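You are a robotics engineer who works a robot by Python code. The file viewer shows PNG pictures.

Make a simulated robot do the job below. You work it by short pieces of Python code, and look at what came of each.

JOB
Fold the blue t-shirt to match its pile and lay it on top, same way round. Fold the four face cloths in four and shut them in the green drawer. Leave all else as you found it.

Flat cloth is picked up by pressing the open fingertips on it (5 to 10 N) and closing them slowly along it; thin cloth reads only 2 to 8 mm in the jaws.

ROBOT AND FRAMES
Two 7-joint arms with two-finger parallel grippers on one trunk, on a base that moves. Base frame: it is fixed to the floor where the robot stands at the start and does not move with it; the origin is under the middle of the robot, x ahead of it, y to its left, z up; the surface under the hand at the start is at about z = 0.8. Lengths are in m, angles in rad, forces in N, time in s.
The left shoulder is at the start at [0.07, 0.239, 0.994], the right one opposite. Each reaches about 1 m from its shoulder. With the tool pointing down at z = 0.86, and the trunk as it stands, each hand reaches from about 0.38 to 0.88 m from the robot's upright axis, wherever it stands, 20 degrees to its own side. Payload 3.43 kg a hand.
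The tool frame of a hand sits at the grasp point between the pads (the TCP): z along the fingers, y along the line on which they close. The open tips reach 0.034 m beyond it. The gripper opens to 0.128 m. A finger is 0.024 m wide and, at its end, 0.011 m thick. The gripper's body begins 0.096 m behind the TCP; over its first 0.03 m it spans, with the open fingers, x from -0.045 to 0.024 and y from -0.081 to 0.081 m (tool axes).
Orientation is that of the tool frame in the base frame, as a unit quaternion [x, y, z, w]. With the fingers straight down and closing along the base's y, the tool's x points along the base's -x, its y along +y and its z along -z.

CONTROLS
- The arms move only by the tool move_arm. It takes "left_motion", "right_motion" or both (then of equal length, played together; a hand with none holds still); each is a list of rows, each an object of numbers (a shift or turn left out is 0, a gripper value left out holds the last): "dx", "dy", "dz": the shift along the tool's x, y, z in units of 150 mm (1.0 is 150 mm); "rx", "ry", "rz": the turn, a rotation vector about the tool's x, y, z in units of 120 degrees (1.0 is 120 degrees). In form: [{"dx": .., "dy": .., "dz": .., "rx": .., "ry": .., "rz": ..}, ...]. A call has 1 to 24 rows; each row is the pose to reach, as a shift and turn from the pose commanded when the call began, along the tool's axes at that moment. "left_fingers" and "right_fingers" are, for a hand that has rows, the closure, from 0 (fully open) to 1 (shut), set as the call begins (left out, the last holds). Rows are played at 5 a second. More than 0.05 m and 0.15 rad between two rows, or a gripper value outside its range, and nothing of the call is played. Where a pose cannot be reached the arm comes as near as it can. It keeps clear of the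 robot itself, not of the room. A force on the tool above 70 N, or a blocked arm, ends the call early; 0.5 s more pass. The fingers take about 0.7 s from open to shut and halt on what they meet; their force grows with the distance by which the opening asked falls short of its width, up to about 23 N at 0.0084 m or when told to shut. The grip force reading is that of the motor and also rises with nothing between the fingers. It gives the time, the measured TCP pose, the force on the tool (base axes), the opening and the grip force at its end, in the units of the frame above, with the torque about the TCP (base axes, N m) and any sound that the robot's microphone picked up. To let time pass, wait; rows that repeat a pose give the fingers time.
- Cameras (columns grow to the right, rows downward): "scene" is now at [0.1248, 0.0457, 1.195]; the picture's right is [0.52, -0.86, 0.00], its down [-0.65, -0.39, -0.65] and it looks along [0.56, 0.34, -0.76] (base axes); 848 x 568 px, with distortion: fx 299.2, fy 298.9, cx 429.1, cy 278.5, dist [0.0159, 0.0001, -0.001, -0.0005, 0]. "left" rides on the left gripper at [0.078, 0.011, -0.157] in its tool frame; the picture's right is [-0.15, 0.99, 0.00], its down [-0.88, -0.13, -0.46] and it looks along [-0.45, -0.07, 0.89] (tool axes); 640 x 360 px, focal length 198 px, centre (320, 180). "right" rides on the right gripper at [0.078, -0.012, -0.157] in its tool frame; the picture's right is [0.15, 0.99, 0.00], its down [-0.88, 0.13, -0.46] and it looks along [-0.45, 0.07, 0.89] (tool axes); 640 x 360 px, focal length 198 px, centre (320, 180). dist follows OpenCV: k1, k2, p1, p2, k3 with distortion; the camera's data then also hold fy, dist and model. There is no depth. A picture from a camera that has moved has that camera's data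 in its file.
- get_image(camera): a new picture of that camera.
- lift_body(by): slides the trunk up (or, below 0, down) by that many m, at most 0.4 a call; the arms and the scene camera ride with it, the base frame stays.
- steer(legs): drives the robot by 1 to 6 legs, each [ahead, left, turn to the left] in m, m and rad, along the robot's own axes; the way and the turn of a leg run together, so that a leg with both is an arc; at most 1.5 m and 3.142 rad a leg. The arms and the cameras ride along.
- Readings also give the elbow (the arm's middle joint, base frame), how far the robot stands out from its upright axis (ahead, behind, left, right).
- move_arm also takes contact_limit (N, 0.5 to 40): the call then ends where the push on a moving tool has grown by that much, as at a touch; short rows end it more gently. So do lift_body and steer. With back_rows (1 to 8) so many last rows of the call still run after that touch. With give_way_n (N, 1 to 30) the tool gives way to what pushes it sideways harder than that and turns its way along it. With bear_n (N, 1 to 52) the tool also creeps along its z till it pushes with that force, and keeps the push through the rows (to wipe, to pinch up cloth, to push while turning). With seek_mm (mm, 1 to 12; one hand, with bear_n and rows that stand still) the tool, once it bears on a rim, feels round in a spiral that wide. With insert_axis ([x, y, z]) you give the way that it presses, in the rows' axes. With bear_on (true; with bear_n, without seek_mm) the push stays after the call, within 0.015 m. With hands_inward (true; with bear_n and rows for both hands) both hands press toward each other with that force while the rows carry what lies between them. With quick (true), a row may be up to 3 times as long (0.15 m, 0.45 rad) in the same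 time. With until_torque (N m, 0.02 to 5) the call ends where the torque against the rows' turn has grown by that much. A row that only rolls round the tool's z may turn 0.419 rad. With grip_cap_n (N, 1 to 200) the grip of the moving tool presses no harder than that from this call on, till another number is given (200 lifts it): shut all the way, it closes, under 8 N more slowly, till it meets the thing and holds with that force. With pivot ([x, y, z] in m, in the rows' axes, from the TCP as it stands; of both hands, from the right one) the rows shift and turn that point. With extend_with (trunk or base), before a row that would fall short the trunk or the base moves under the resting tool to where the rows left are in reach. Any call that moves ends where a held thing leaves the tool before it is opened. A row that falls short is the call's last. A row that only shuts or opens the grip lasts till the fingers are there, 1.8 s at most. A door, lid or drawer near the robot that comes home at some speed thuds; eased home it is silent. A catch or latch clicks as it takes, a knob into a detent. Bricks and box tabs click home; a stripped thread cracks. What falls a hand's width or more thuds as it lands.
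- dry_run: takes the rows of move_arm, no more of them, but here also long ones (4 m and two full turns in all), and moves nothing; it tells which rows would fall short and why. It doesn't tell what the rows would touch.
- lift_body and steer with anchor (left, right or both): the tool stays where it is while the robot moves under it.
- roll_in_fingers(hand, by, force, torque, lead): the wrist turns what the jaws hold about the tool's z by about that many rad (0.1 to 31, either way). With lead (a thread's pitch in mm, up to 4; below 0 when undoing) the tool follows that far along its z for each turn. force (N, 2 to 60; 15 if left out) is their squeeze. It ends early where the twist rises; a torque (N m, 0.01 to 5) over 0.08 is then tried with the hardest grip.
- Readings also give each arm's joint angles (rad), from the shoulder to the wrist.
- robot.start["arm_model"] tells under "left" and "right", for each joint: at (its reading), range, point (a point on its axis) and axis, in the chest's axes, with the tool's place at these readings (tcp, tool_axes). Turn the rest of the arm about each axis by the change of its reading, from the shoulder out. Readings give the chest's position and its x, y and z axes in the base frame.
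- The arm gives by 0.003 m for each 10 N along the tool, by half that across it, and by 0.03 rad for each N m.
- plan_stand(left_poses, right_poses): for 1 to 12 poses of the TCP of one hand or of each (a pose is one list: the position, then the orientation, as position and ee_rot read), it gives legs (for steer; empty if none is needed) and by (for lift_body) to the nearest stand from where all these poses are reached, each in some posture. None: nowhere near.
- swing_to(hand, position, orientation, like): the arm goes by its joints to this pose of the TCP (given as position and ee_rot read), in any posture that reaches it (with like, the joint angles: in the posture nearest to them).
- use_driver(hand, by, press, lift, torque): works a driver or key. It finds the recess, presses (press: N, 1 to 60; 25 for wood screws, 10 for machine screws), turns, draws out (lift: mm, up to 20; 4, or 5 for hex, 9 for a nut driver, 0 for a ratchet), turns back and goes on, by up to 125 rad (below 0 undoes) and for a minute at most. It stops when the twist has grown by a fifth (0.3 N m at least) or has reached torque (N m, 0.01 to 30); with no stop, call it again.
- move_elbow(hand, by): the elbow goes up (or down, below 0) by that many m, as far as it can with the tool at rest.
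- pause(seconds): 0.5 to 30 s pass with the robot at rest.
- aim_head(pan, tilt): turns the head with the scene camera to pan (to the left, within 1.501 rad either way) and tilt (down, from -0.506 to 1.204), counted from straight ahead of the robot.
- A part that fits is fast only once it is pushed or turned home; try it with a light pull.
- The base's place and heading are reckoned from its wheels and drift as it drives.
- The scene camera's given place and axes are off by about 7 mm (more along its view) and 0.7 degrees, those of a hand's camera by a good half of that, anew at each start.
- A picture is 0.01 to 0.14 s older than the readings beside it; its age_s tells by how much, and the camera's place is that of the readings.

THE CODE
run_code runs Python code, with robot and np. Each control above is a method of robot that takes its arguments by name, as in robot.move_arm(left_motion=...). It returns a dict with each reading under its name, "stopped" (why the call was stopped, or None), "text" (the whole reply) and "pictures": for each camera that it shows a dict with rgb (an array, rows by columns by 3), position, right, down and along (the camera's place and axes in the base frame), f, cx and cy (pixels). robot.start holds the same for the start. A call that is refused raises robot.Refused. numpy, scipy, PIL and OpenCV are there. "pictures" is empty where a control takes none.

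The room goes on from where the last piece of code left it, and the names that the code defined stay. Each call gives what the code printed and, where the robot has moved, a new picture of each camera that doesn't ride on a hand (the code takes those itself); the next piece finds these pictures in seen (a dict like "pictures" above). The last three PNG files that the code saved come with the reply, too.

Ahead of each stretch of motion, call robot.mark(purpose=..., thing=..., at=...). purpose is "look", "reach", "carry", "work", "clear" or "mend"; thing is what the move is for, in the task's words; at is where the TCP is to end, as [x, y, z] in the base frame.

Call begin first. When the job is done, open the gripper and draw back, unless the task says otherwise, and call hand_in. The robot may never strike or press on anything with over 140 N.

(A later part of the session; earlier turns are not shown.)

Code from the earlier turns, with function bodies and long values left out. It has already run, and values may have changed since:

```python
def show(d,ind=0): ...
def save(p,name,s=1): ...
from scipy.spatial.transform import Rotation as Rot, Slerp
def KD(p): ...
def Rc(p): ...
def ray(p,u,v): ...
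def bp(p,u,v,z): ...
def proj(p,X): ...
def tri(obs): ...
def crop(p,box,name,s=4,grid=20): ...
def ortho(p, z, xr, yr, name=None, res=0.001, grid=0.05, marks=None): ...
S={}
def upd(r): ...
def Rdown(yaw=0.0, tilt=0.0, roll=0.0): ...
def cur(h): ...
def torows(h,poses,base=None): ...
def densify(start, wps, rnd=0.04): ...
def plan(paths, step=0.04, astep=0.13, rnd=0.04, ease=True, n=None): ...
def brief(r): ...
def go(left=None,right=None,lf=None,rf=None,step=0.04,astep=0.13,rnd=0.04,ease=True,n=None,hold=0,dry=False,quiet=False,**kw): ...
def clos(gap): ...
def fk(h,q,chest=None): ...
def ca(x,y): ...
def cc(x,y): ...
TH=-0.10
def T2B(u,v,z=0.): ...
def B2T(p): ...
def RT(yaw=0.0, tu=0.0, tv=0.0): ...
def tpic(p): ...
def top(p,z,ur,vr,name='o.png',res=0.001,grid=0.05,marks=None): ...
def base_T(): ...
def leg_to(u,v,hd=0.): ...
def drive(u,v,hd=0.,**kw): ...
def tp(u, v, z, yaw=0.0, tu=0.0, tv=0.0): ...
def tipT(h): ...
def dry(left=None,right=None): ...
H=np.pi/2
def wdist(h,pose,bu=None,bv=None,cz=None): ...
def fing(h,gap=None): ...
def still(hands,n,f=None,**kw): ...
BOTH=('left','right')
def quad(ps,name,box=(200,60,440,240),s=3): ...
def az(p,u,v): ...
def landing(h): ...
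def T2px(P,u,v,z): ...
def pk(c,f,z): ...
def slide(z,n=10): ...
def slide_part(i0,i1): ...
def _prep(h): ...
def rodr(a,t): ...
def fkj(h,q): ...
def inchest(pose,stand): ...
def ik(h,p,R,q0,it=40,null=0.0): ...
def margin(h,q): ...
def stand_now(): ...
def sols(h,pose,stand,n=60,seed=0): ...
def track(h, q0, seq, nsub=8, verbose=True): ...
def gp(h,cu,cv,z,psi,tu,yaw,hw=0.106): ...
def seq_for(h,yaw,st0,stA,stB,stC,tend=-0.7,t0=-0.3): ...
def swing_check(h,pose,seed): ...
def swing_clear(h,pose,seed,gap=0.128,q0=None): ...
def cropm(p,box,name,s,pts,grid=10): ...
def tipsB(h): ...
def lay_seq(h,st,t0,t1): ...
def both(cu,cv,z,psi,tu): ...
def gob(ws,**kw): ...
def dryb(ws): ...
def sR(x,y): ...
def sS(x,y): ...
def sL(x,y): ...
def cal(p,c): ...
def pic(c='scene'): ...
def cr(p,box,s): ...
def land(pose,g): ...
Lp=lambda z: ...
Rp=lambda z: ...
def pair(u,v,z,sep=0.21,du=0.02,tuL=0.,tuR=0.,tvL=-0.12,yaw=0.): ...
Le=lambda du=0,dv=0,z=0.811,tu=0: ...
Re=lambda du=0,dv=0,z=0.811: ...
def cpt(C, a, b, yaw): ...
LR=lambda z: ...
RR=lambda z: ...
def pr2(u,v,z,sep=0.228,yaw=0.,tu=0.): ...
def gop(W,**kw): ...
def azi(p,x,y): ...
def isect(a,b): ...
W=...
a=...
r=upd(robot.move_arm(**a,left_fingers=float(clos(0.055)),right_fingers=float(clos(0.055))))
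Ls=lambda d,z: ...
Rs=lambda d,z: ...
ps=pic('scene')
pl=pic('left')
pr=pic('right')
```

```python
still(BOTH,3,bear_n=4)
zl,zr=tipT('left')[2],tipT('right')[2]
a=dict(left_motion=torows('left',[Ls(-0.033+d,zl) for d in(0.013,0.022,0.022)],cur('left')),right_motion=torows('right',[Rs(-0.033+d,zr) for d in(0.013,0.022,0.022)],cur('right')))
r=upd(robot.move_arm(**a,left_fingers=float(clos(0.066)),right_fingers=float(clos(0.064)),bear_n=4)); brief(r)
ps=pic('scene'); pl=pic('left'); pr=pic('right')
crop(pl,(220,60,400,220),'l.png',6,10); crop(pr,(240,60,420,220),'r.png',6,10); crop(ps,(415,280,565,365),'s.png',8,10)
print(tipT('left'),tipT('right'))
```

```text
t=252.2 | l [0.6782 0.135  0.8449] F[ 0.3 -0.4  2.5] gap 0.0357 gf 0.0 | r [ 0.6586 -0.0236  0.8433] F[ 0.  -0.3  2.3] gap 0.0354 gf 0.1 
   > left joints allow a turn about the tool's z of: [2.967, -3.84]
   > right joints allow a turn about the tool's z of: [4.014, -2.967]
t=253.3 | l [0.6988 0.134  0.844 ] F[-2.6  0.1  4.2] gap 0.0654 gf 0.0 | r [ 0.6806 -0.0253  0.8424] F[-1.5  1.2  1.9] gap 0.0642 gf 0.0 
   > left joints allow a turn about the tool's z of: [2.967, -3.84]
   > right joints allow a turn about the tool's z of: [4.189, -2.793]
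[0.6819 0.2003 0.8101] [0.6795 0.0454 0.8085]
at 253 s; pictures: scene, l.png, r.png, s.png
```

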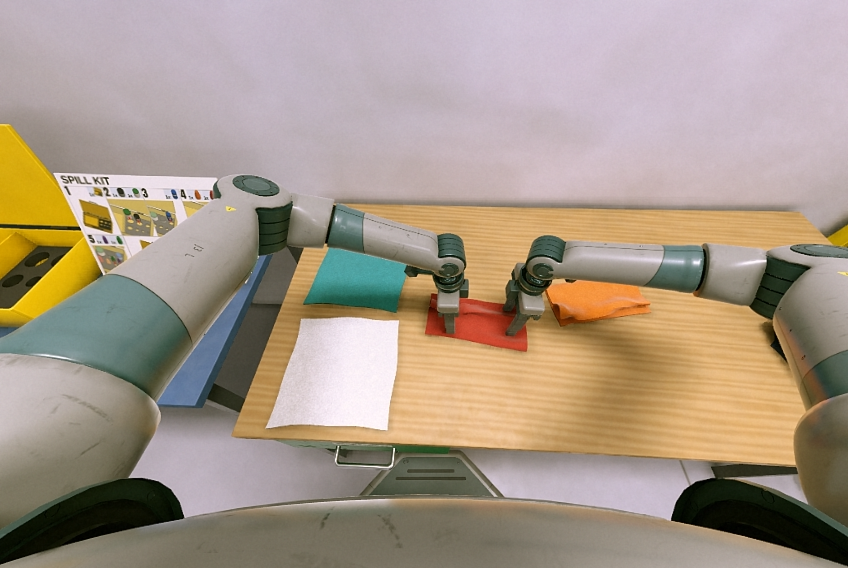

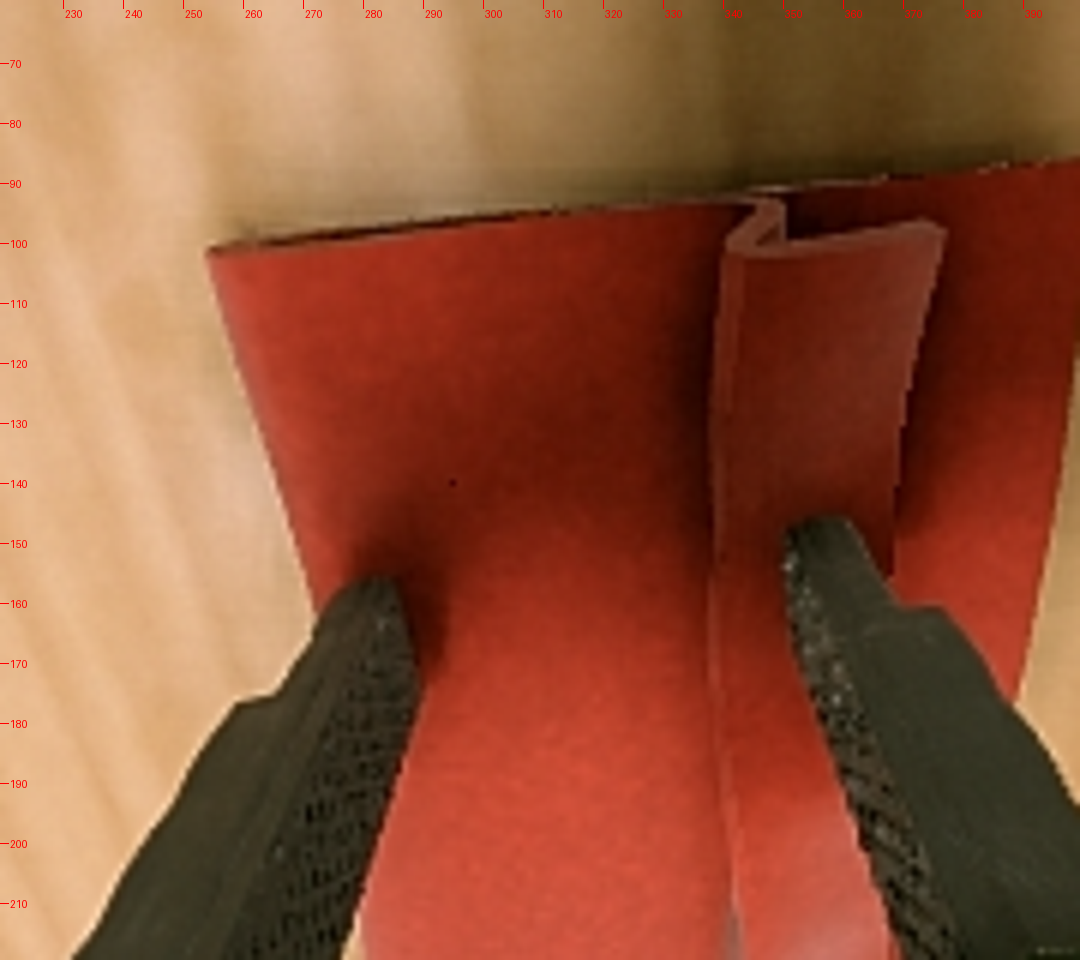

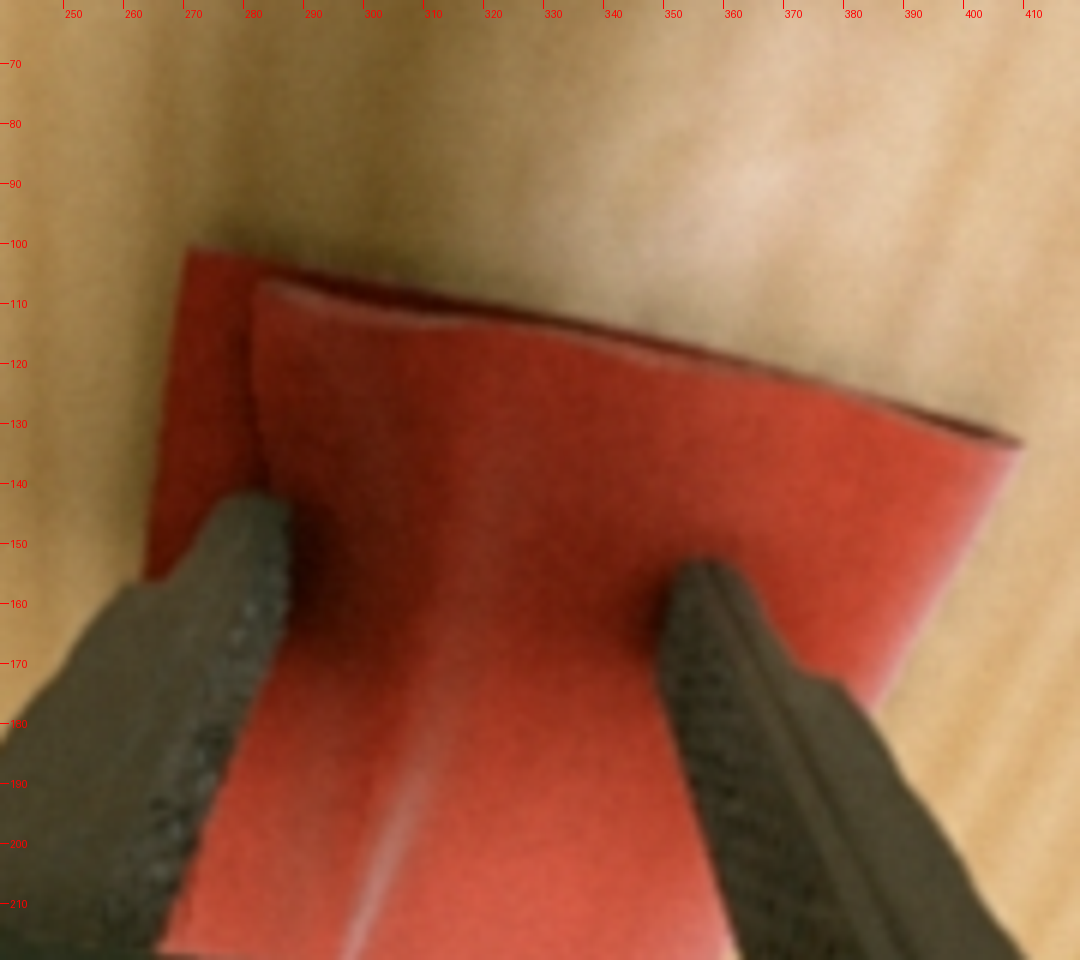

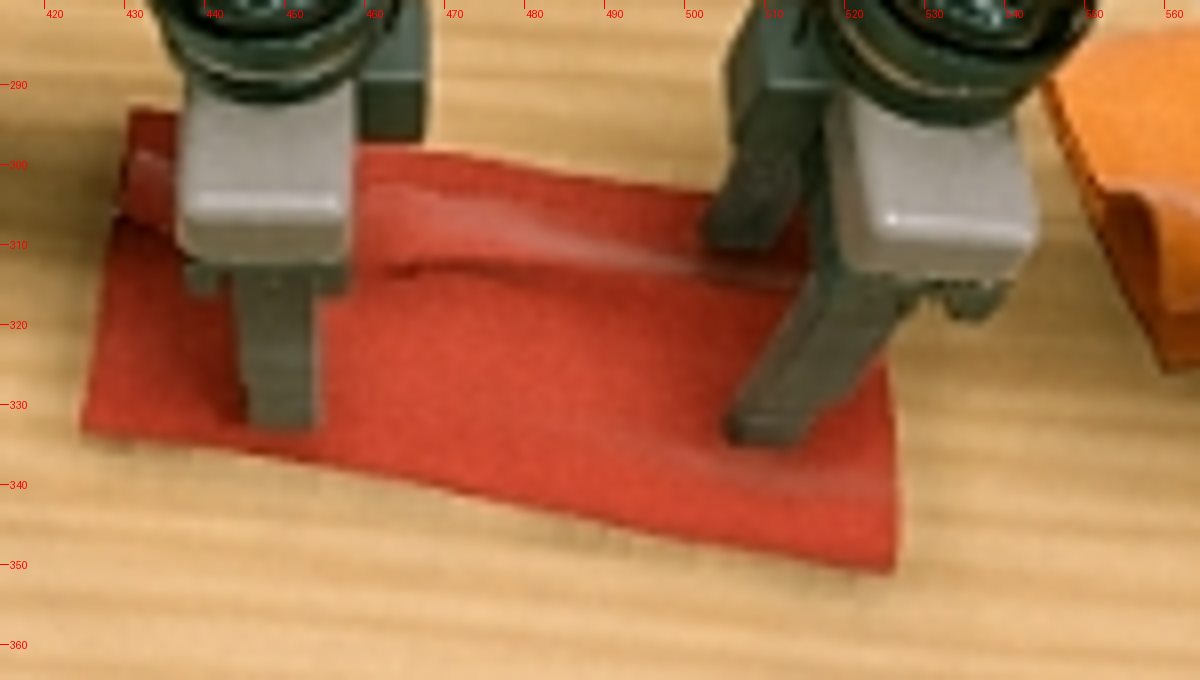

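```python
for h in BOTH:
    F=Rot.from_euler('z',-TH).apply(S[h+'_ft_force']); T=Rot.from_euler('z',-TH).apply(S[h+'_ft_torque'])
    print(h,np.round(F,2),np.round(T,3))
    p,R=cur(h); print(np.round(landing(h),4)[[0,2,4,6]])
top(pl,0.806,(0.6,0.8),(0.1,0.32),'l.png',0.00025,0.02); top(pr,0.806,(0.58,0.78),(-0.04,0.18),'r.png',0.00025,0.02)
```

```text
left [-2.6  -0.16  4.2 ] [-0.055 -0.257 -0.01 ]
[[0.6488 0.1896 0.811 ]
 [0.6497 0.2135 0.809 ]
 [0.7141 0.1871 0.8112]
 [0.7151 0.211  0.8092]]
right [-1.61  1.04  1.9 ] [-0.07  -0.107 -0.04 ]
[[0.7118 0.0567 0.8091]
 [0.7113 0.0328 0.8073]
 [0.6476 0.058  0.8097]
 [0.6471 0.0341 0.8079]]
at 253 s; pictures: l.png, r.png
```

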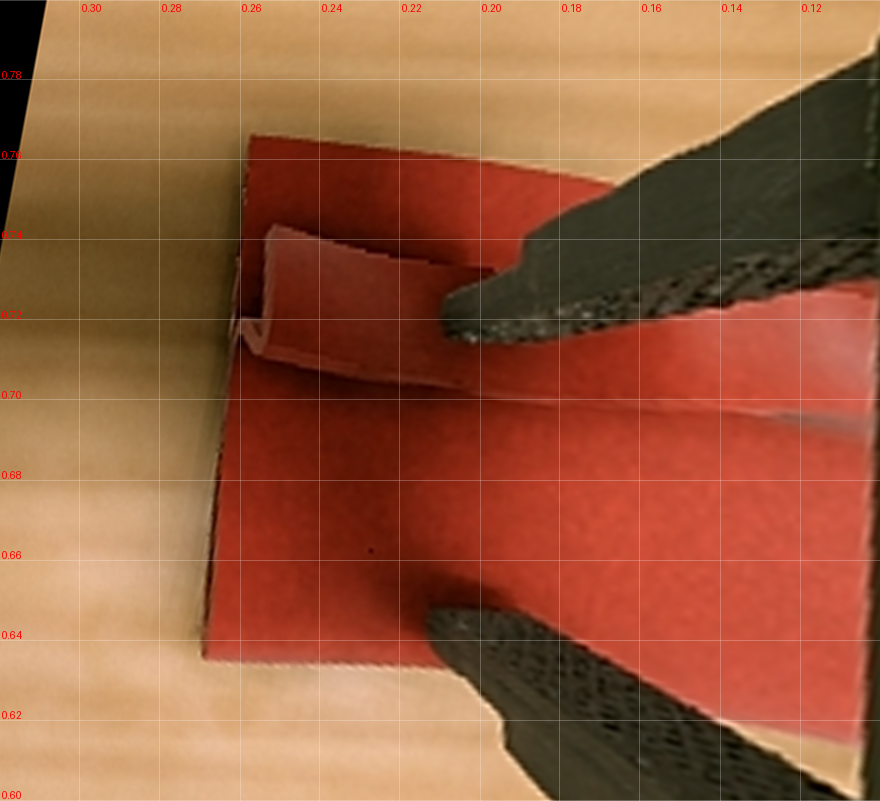

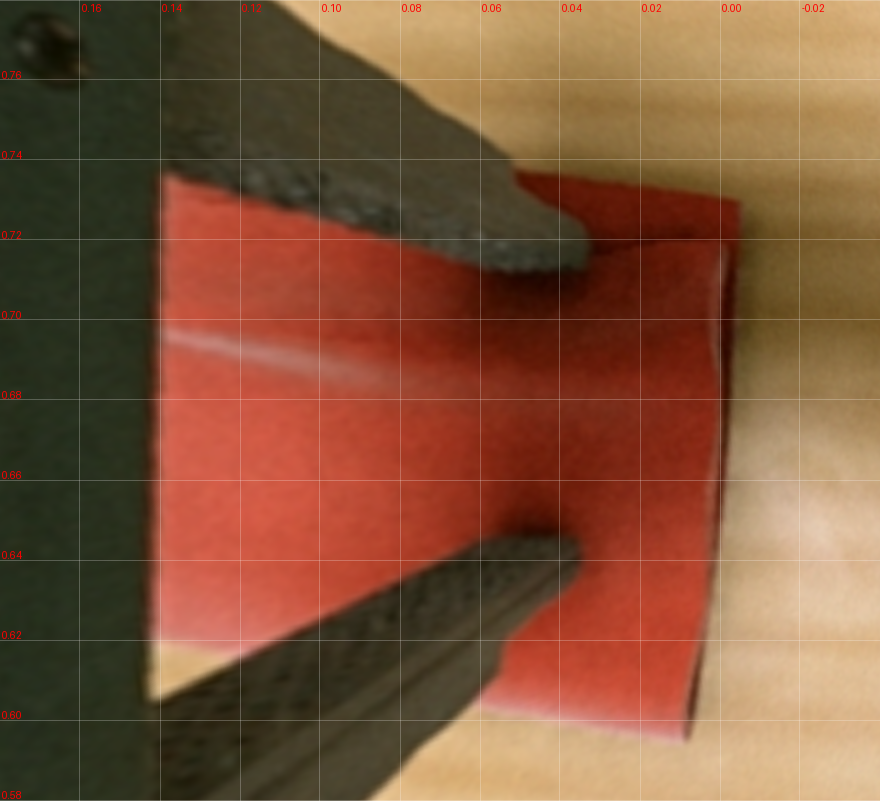

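```python
L2=lambda d,z: tp(0.682+d,0.20,z,-H-0.04,0.045,-0.08)
go(left=[L2(0,0.8075)],n=2)
still(['left'],2,bear_n=6)
print(np.round(Rot.from_euler('z',-TH).apply(S['left_ft_torque']),3),tipT('left'))
zl=tipT('left')[2]
r=upd(robot.move_arm(left_motion=torows('left',[L2(d,zl) for d in(0.011,0.016,0.016)],cur('left')),left_fingers=float(clos(0.089)),bear_n=6)); brief(r)
ps=pic('scene'); pl=pic('left')
top(pl,0.806,(0.6,0.8),(0.1,0.32),'l.png',0.00025,0.02); crop(ps,(415,280,565,365),'s.png',8,10)
```

```text
t=254.0 | l [0.6979 0.1336 0.8428] F[-1.7  1.1  5.2] gap 0.0654 gf 0.0 | r [ 0.681  -0.0253  0.8423] F[-1.2  0.9  2.1] gap 0.0642 gf 0.0 
   > left joints allow a turn about the tool's z of: [2.967, -3.84]
t=254.7 | l [0.6979 0.1336 0.8428] F[-1.7  1.   5.4] gap 0.0654 gf 0.0 | r [ 0.681  -0.0254  0.8423] F[-1.1  1.2  2.4] gap 0.0642 gf 0.1 
   > left joints allow a turn about the tool's z of: [2.967, -3.84]
[ 0.075 -0.043 -0.01 ] [0.6825 0.2    0.8089]
t=255.6 | l [0.7117 0.1321 0.8422] F[-2.9 -0.5  4.6] gap 0.0867 gf 0.1 | r [ 0.681  -0.0254  0.8423] F[-1.2  1.3  2. ] gap 0.0642 gf 0.0 
   > left joints allow a turn about the tool's z of: [2.967, -3.84]
at 256 s; pictures: scene, l.png, s.png
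```

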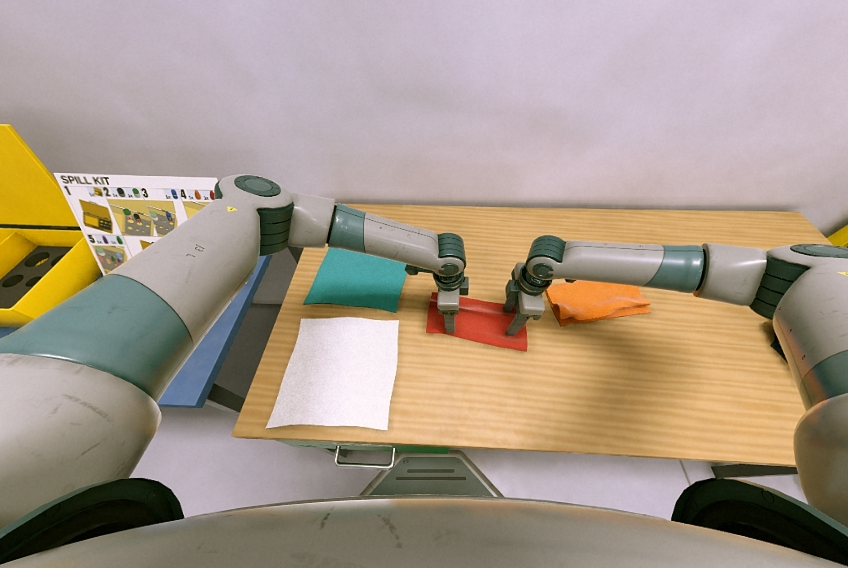

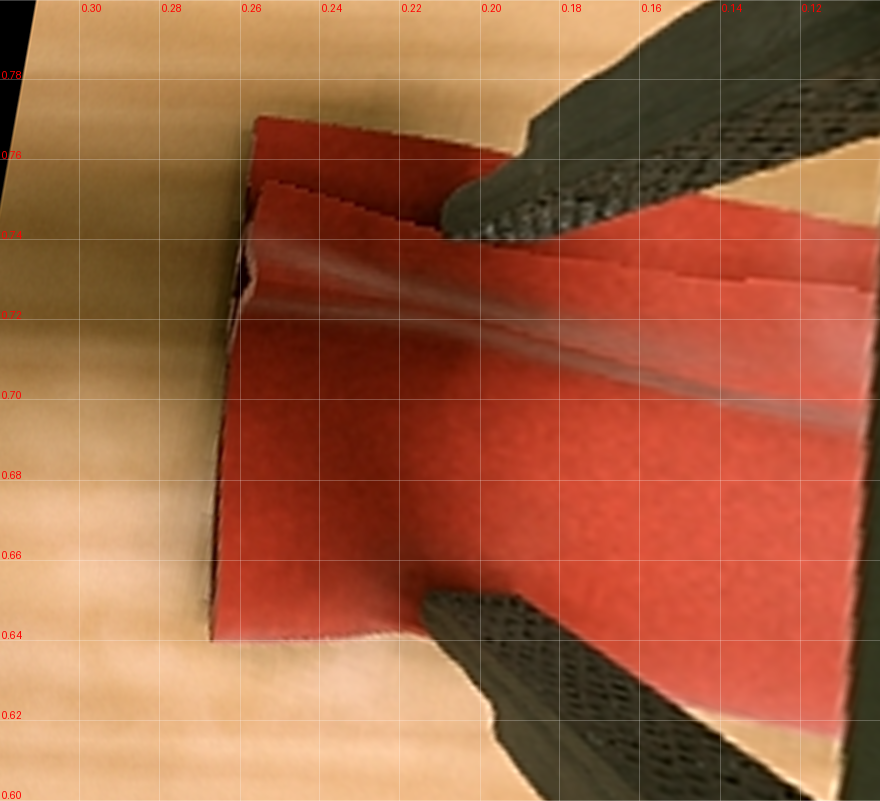

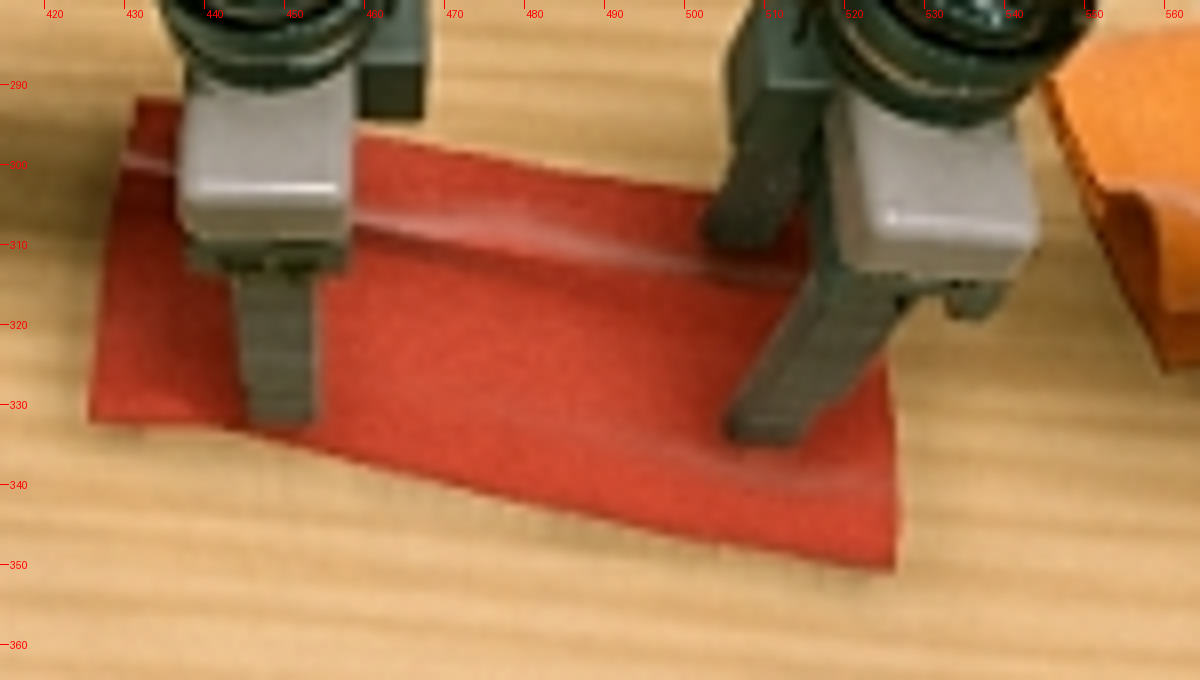

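```python
print(S['time_s'],tipT('left'),tipT('right'))
Wt=lambda z: pr2(0.849,0.469,z,0.236,-0.08)
robot.mark(purpose='reach',thing='teal face cloth',at=list(map(float,Wt(0.805)[0][0])))
Lw=[tp(0.697,0.203,0.86,-H-0.04),tp(0.76,0.40,0.92,-H-0.06),Wt(0.862)[0]]
Rw=[tp(0.68,0.045,0.86,-3*H-0.02),tp(0.75,0.19,0.92,-3*H-0.06),Wt(0.862)[1]]
go(left=Lw+[Wt(0.80)[0]],right=Rw+[Wt(0.80)[1]],dry=True)
```

```text
255.6 [0.6963 0.1997 0.8083] [0.6799 0.0454 0.8084]
dry 15 rows: every row is in reach
at 256 s; pictures: scene
```

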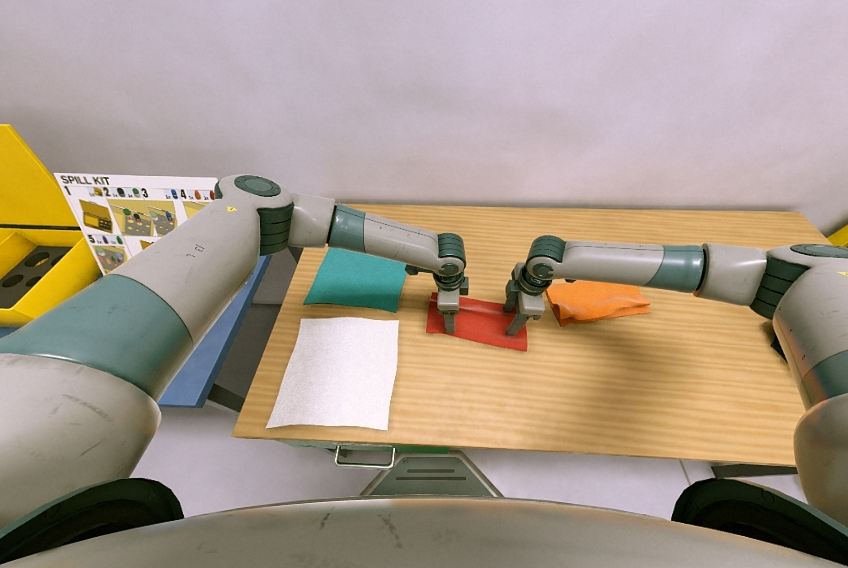

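```python
go(left=Lw[:1],right=Rw[:1],n=2,quiet=True)
go(left=Lw[1:],right=Rw[1:],lf=clos(0.042),rf=clos(0.042),step=0.042,rnd=0.08)
ps=pic('scene'); pl=pic('left'); pr=pic('right')
top(pl,0.803,(0.68,1.04),(0.45,0.68),'l.png',0.0004,0.02,marks=landing('left')); top(pr,0.803,(0.66,1.02),(0.2,0.48),'r.png',0.0004,0.02,marks=landing('right')); top(ps,0.806,(0.5,0.9),(-0.4,0.36),'t.png',0.0007,0.02)
print(S['left_elbow'],S['right_elbow'])
```

```text
t=260.6 | l [0.9122 0.4983 0.8969] F[-0.6  0.   0.6] gap 0.0426 gf 0.1 | r [0.8699 0.2661 0.8938] F[-0.6  0.2 -0.3] gap 0.0414 gf 0.1 
   > left joints allow a turn about the tool's z of: [1.745, -4.189]
   > right joints allow a turn about the tool's z of: [3.665, -2.443]
[0.643, 0.654, 1.282] [0.636, 0.03, 1.212]
at 261 s; pictures: scene, l.png, r.png, t.png
```

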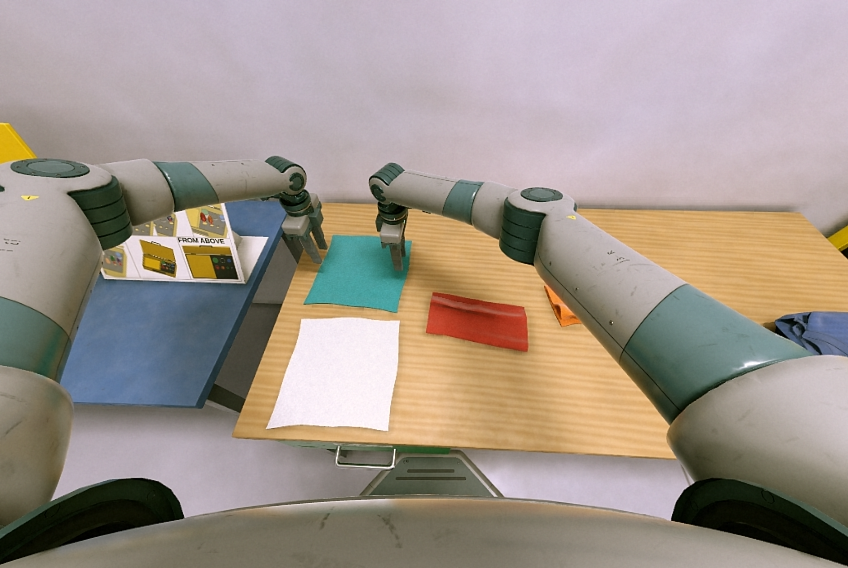

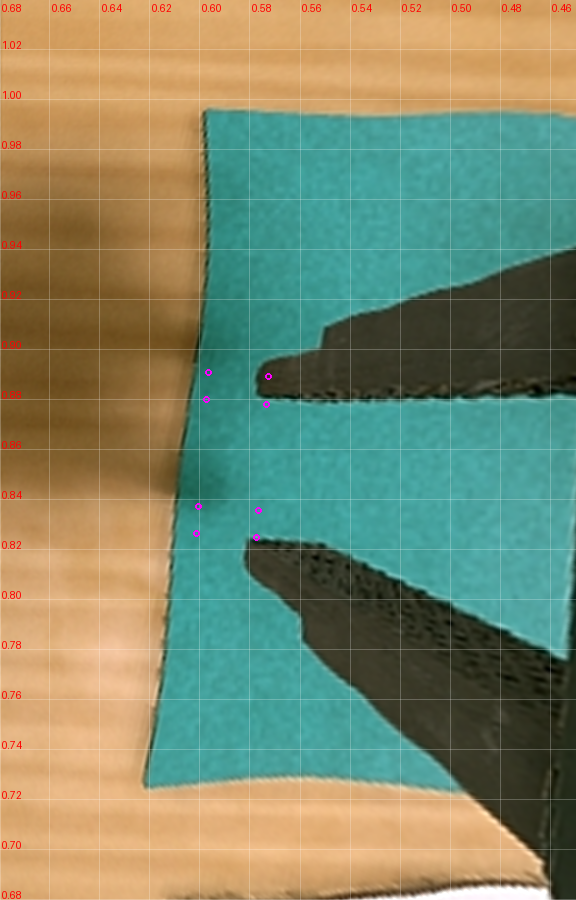

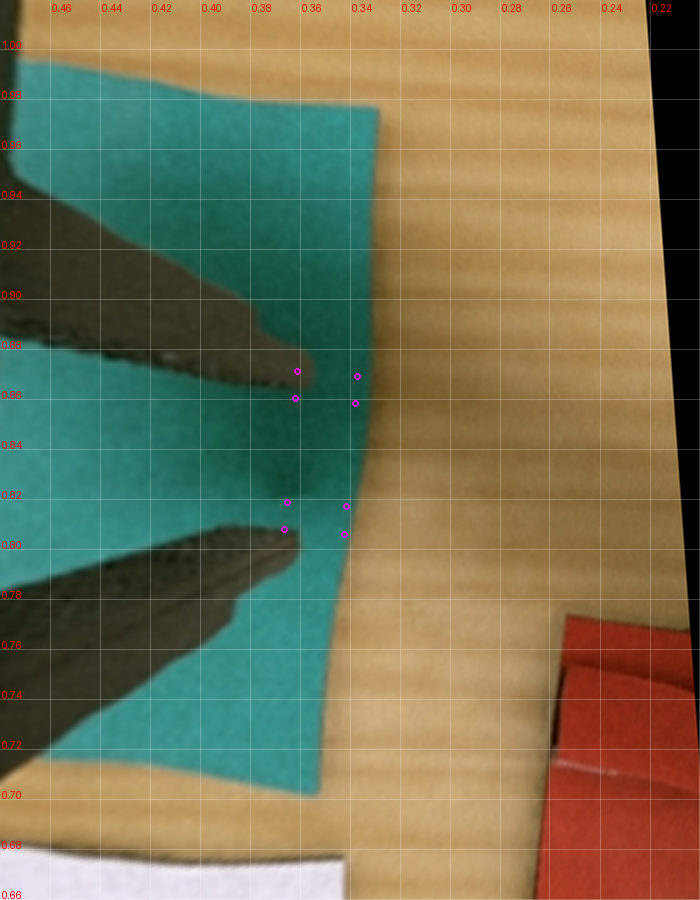

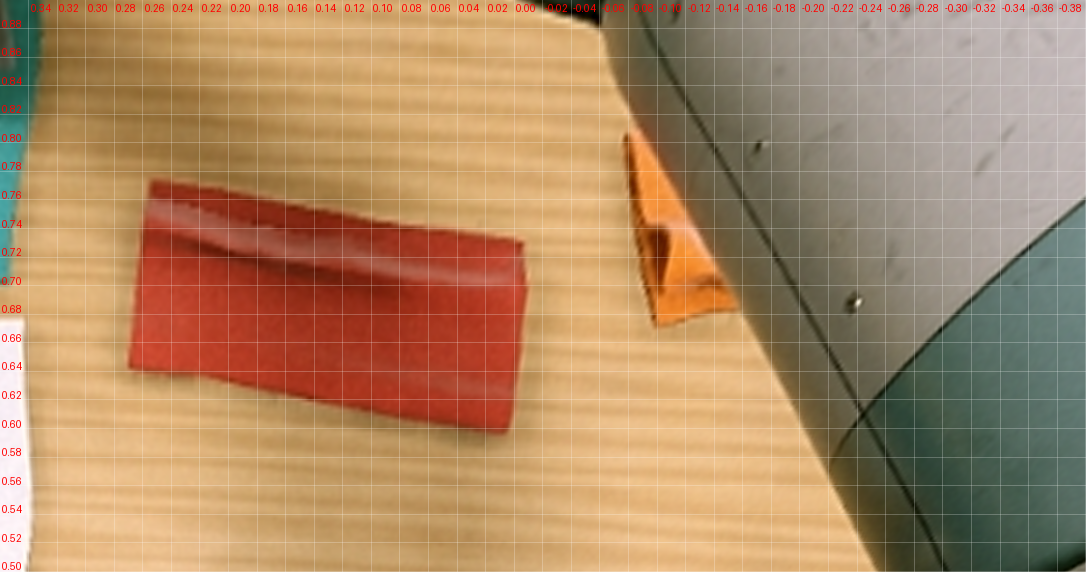

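```python
Wt=lambda z: pr2(0.850,0.4715,z,0.234,-0.087)
gop([Wt(0.807)],step=0.03)
still(BOTH,3,bear_n=7)
still(BOTH,5,f=1.0,bear_n=7,grip_cap_n=7)
print(tipT('left'),tipT('right'))
ps=pic('scene'); pl=pic('left'); pr=pic('right')
top(pl,0.803,(0.68,1.04),(0.45,0.68),'l.png',0.0004,0.02); top(pr,0.803,(0.66,1.02),(0.2,0.48),'r.png',0.0004,0.02)
```

```text
t=262.5 | l [0.9141 0.4993 0.8412] F[0.2 0.2 0.3] gap 0.0426 gf 0.0 | r [0.8715 0.2687 0.8414] F[-0.2  0.  -0.4] gap 0.0414 gf 0.0 
   > left joints allow a turn about the tool's z of: [1.745, -4.189]
   > right joints allow a turn about the tool's z of: [3.665, -2.269]
t=263.4 | l [0.9142 0.4995 0.8385] F[1.  0.3 6.4] gap 0.0423 gf 0.1 | r [0.8713 0.269  0.8377] F[0.1 0.2 7.2] gap 0.0414 gf 0.0 
   > left joints allow a turn about the tool's z of: [1.745, -4.189]
   > right joints allow a turn about the tool's z of: [3.665, -2.269]
t=267.6 | l [0.9144 0.499  0.8385] F[ 0.1 -1.1  6.6] gap 0.0060 gf 6.6 | r [0.8717 0.269  0.8375] F[-0.5 -0.6  7.9] gap 0.0057 gf 7.4 
   > left joints allow a turn about the tool's z of: [1.745, -4.189]
   > right joints allow a turn about the tool's z of: [3.665, -2.269]
[0.8602 0.5877 0.8045] [0.8407 0.3546 0.8035]
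at 268 s; pictures: scene, l.png, r.png
```

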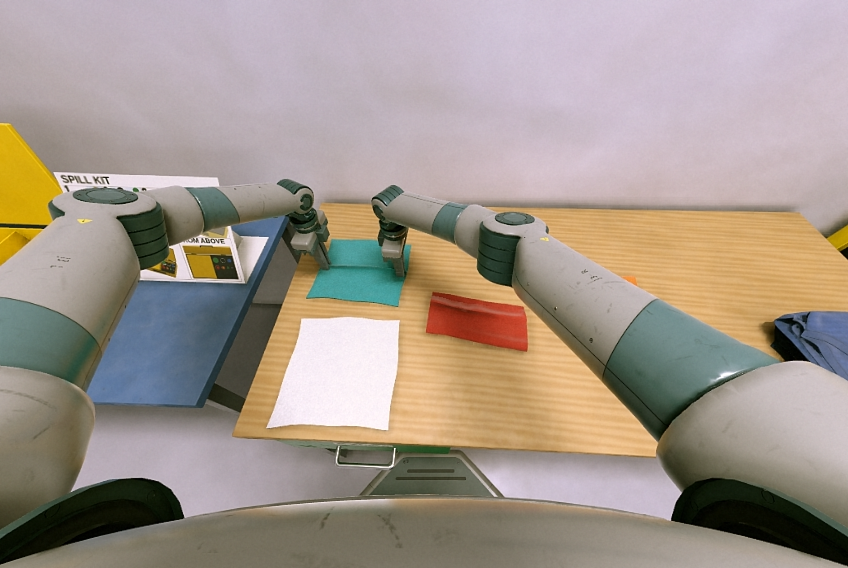

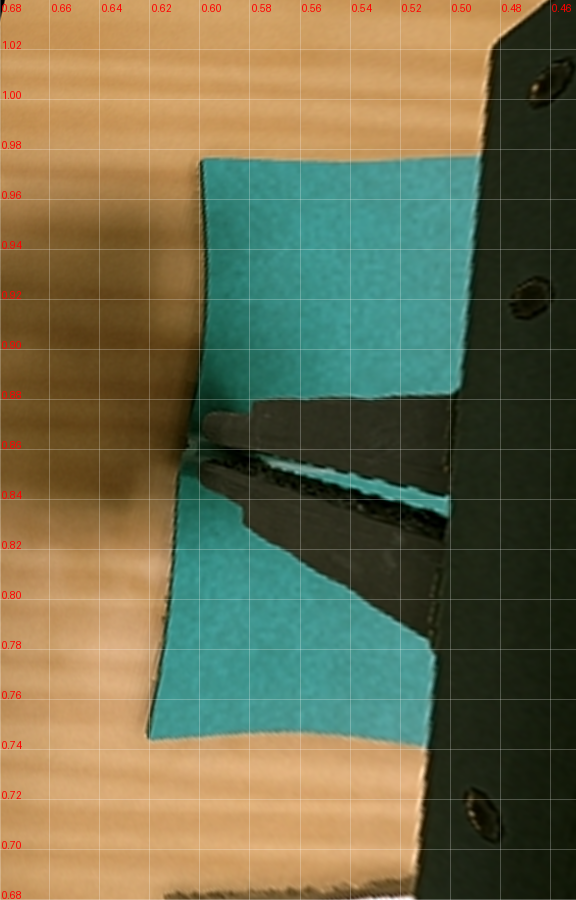

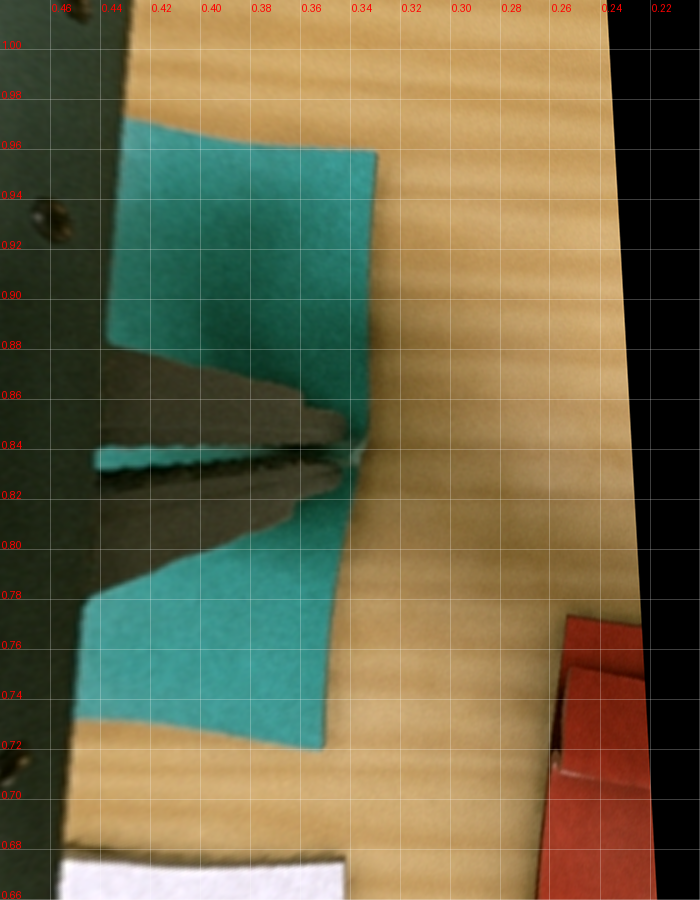

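```python
W=[pr2(0.858,0.4715,0.89,0.234,-0.07),pr2(0.872,0.4715,0.942,0.234,-0.05)]
robot.mark(purpose='work',thing='teal face cloth',at=list(map(float,pr2(0.72,0.4715,0.82,0.234,-0.05,0.7)[0][0])))
gop(W,lf=1,rf=1,grip_cap_n=200,step=0.03)
ps=pic('scene'); pl=pic('left'); pr=pic('right')
crop(pl,(220,40,420,220),'l.png',5,10); crop(pr,(220,40,420,220),'r.png',5,10); crop(ps,(270,200,440,330),'s.png',7,10)
```

```text
t=269.4 | l [0.933  0.4977 0.9715] F[-0.3 -0.8 -0.6] gap 0.0045 gf 23.0 | r [0.8977 0.2665 0.9727] F[-0.4  0.7 -0.9] gap 0.0048 gf 23.1 
   > left joints allow a turn about the tool's z of: [1.745, -4.189]
   > right joints allow a turn about the tool's z of: [3.665, -2.269]
at 270 s; pictures: scene, l.png, r.png, s.png
```

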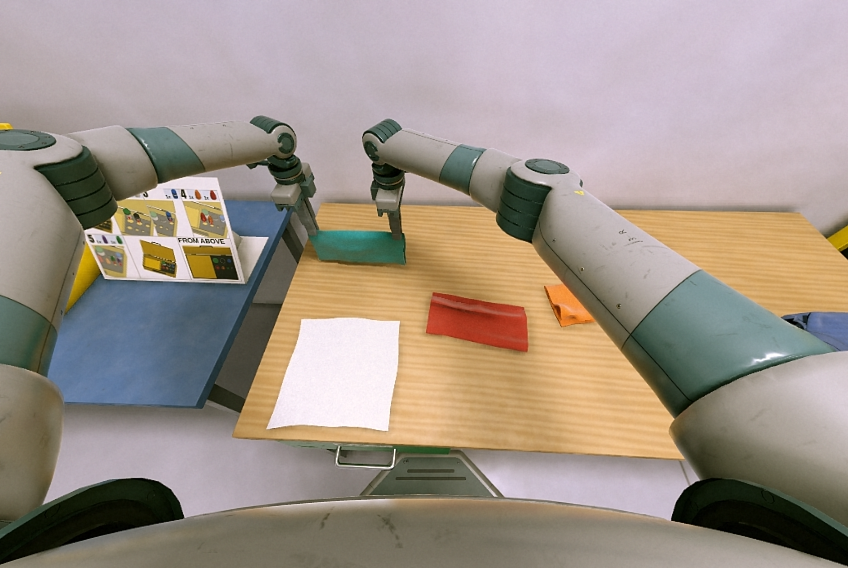

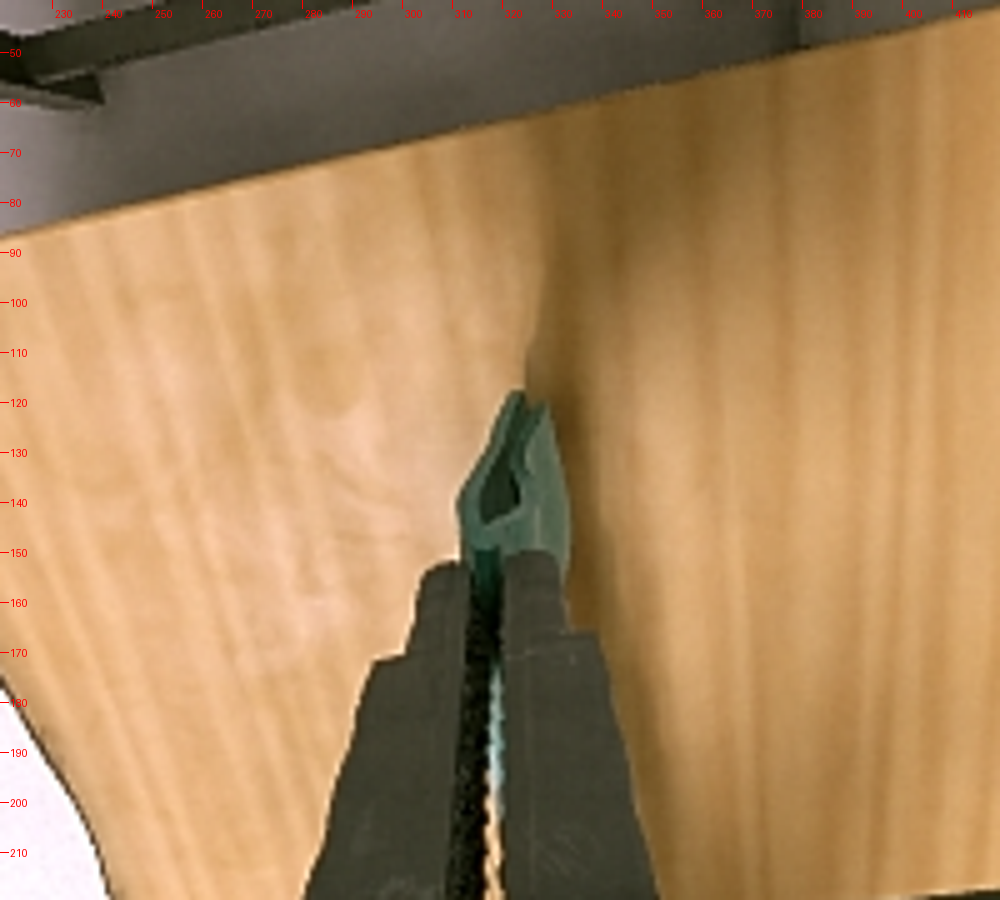

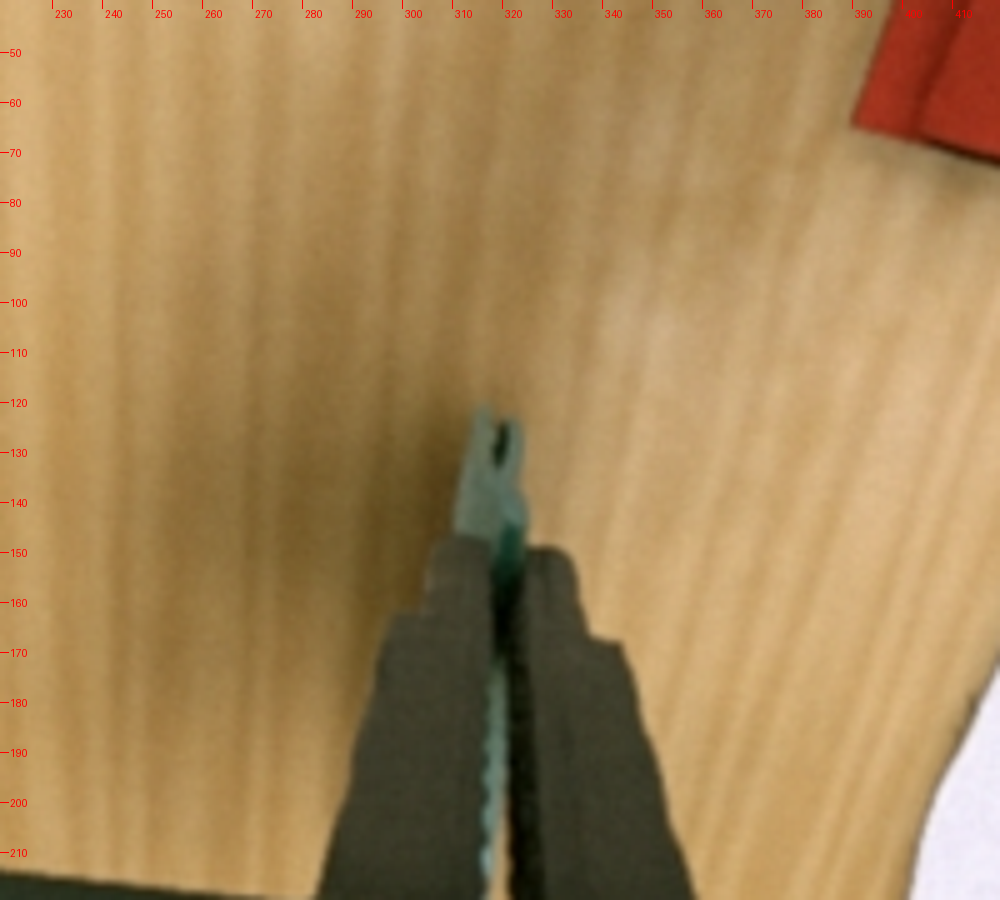

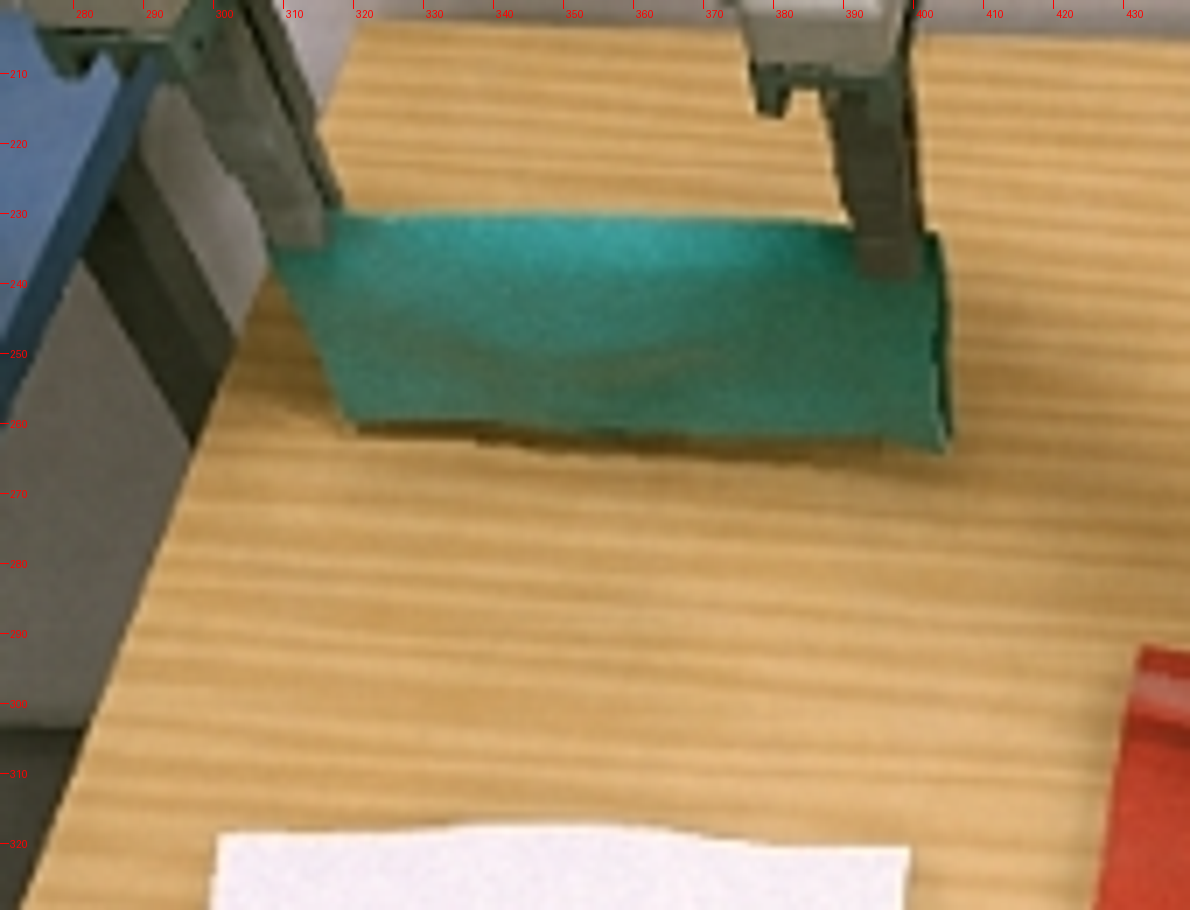

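```python
yw=-0.05
W=[pr2(0.85,0.4715,0.912,0.234,yw,0.1),pr2(0.795,0.4725,0.868,0.234,yw,0.4),pr2(0.73,0.475,0.822,0.234,yw,0.75)]
r=gop(W,dry=True)
if 'every row' in r['text']:
    gop(W,step=0.028,rnd=0.02)
    ps=pic('scene'); pl=pic('left'); pr=pic('right')
    crop(pl,(160,40,480,240),'l.png',4,20); crop(pr,(160,40,480,240),'r.png',4,20); crop(ps,(270,220,440,350),'s.png',7,10)
```

```text
dry 7 rows: every row is in reach
t=274.3 | l [0.7674 0.518  0.8472] F[ 0.3 -1.6 -0.9] gap 0.0045 gf 22.5 | r [0.7327 0.287  0.8476] F[-0.4  1.2 -2. ] gap 0.0045 gf 23.4 
   > left joints allow a turn about the tool's z of: [3.665, -5.061]
   > right joints allow a turn about the tool's z of: [3.491, -4.014]
at 274 s; pictures: scene, l.png, r.png, s.png
```

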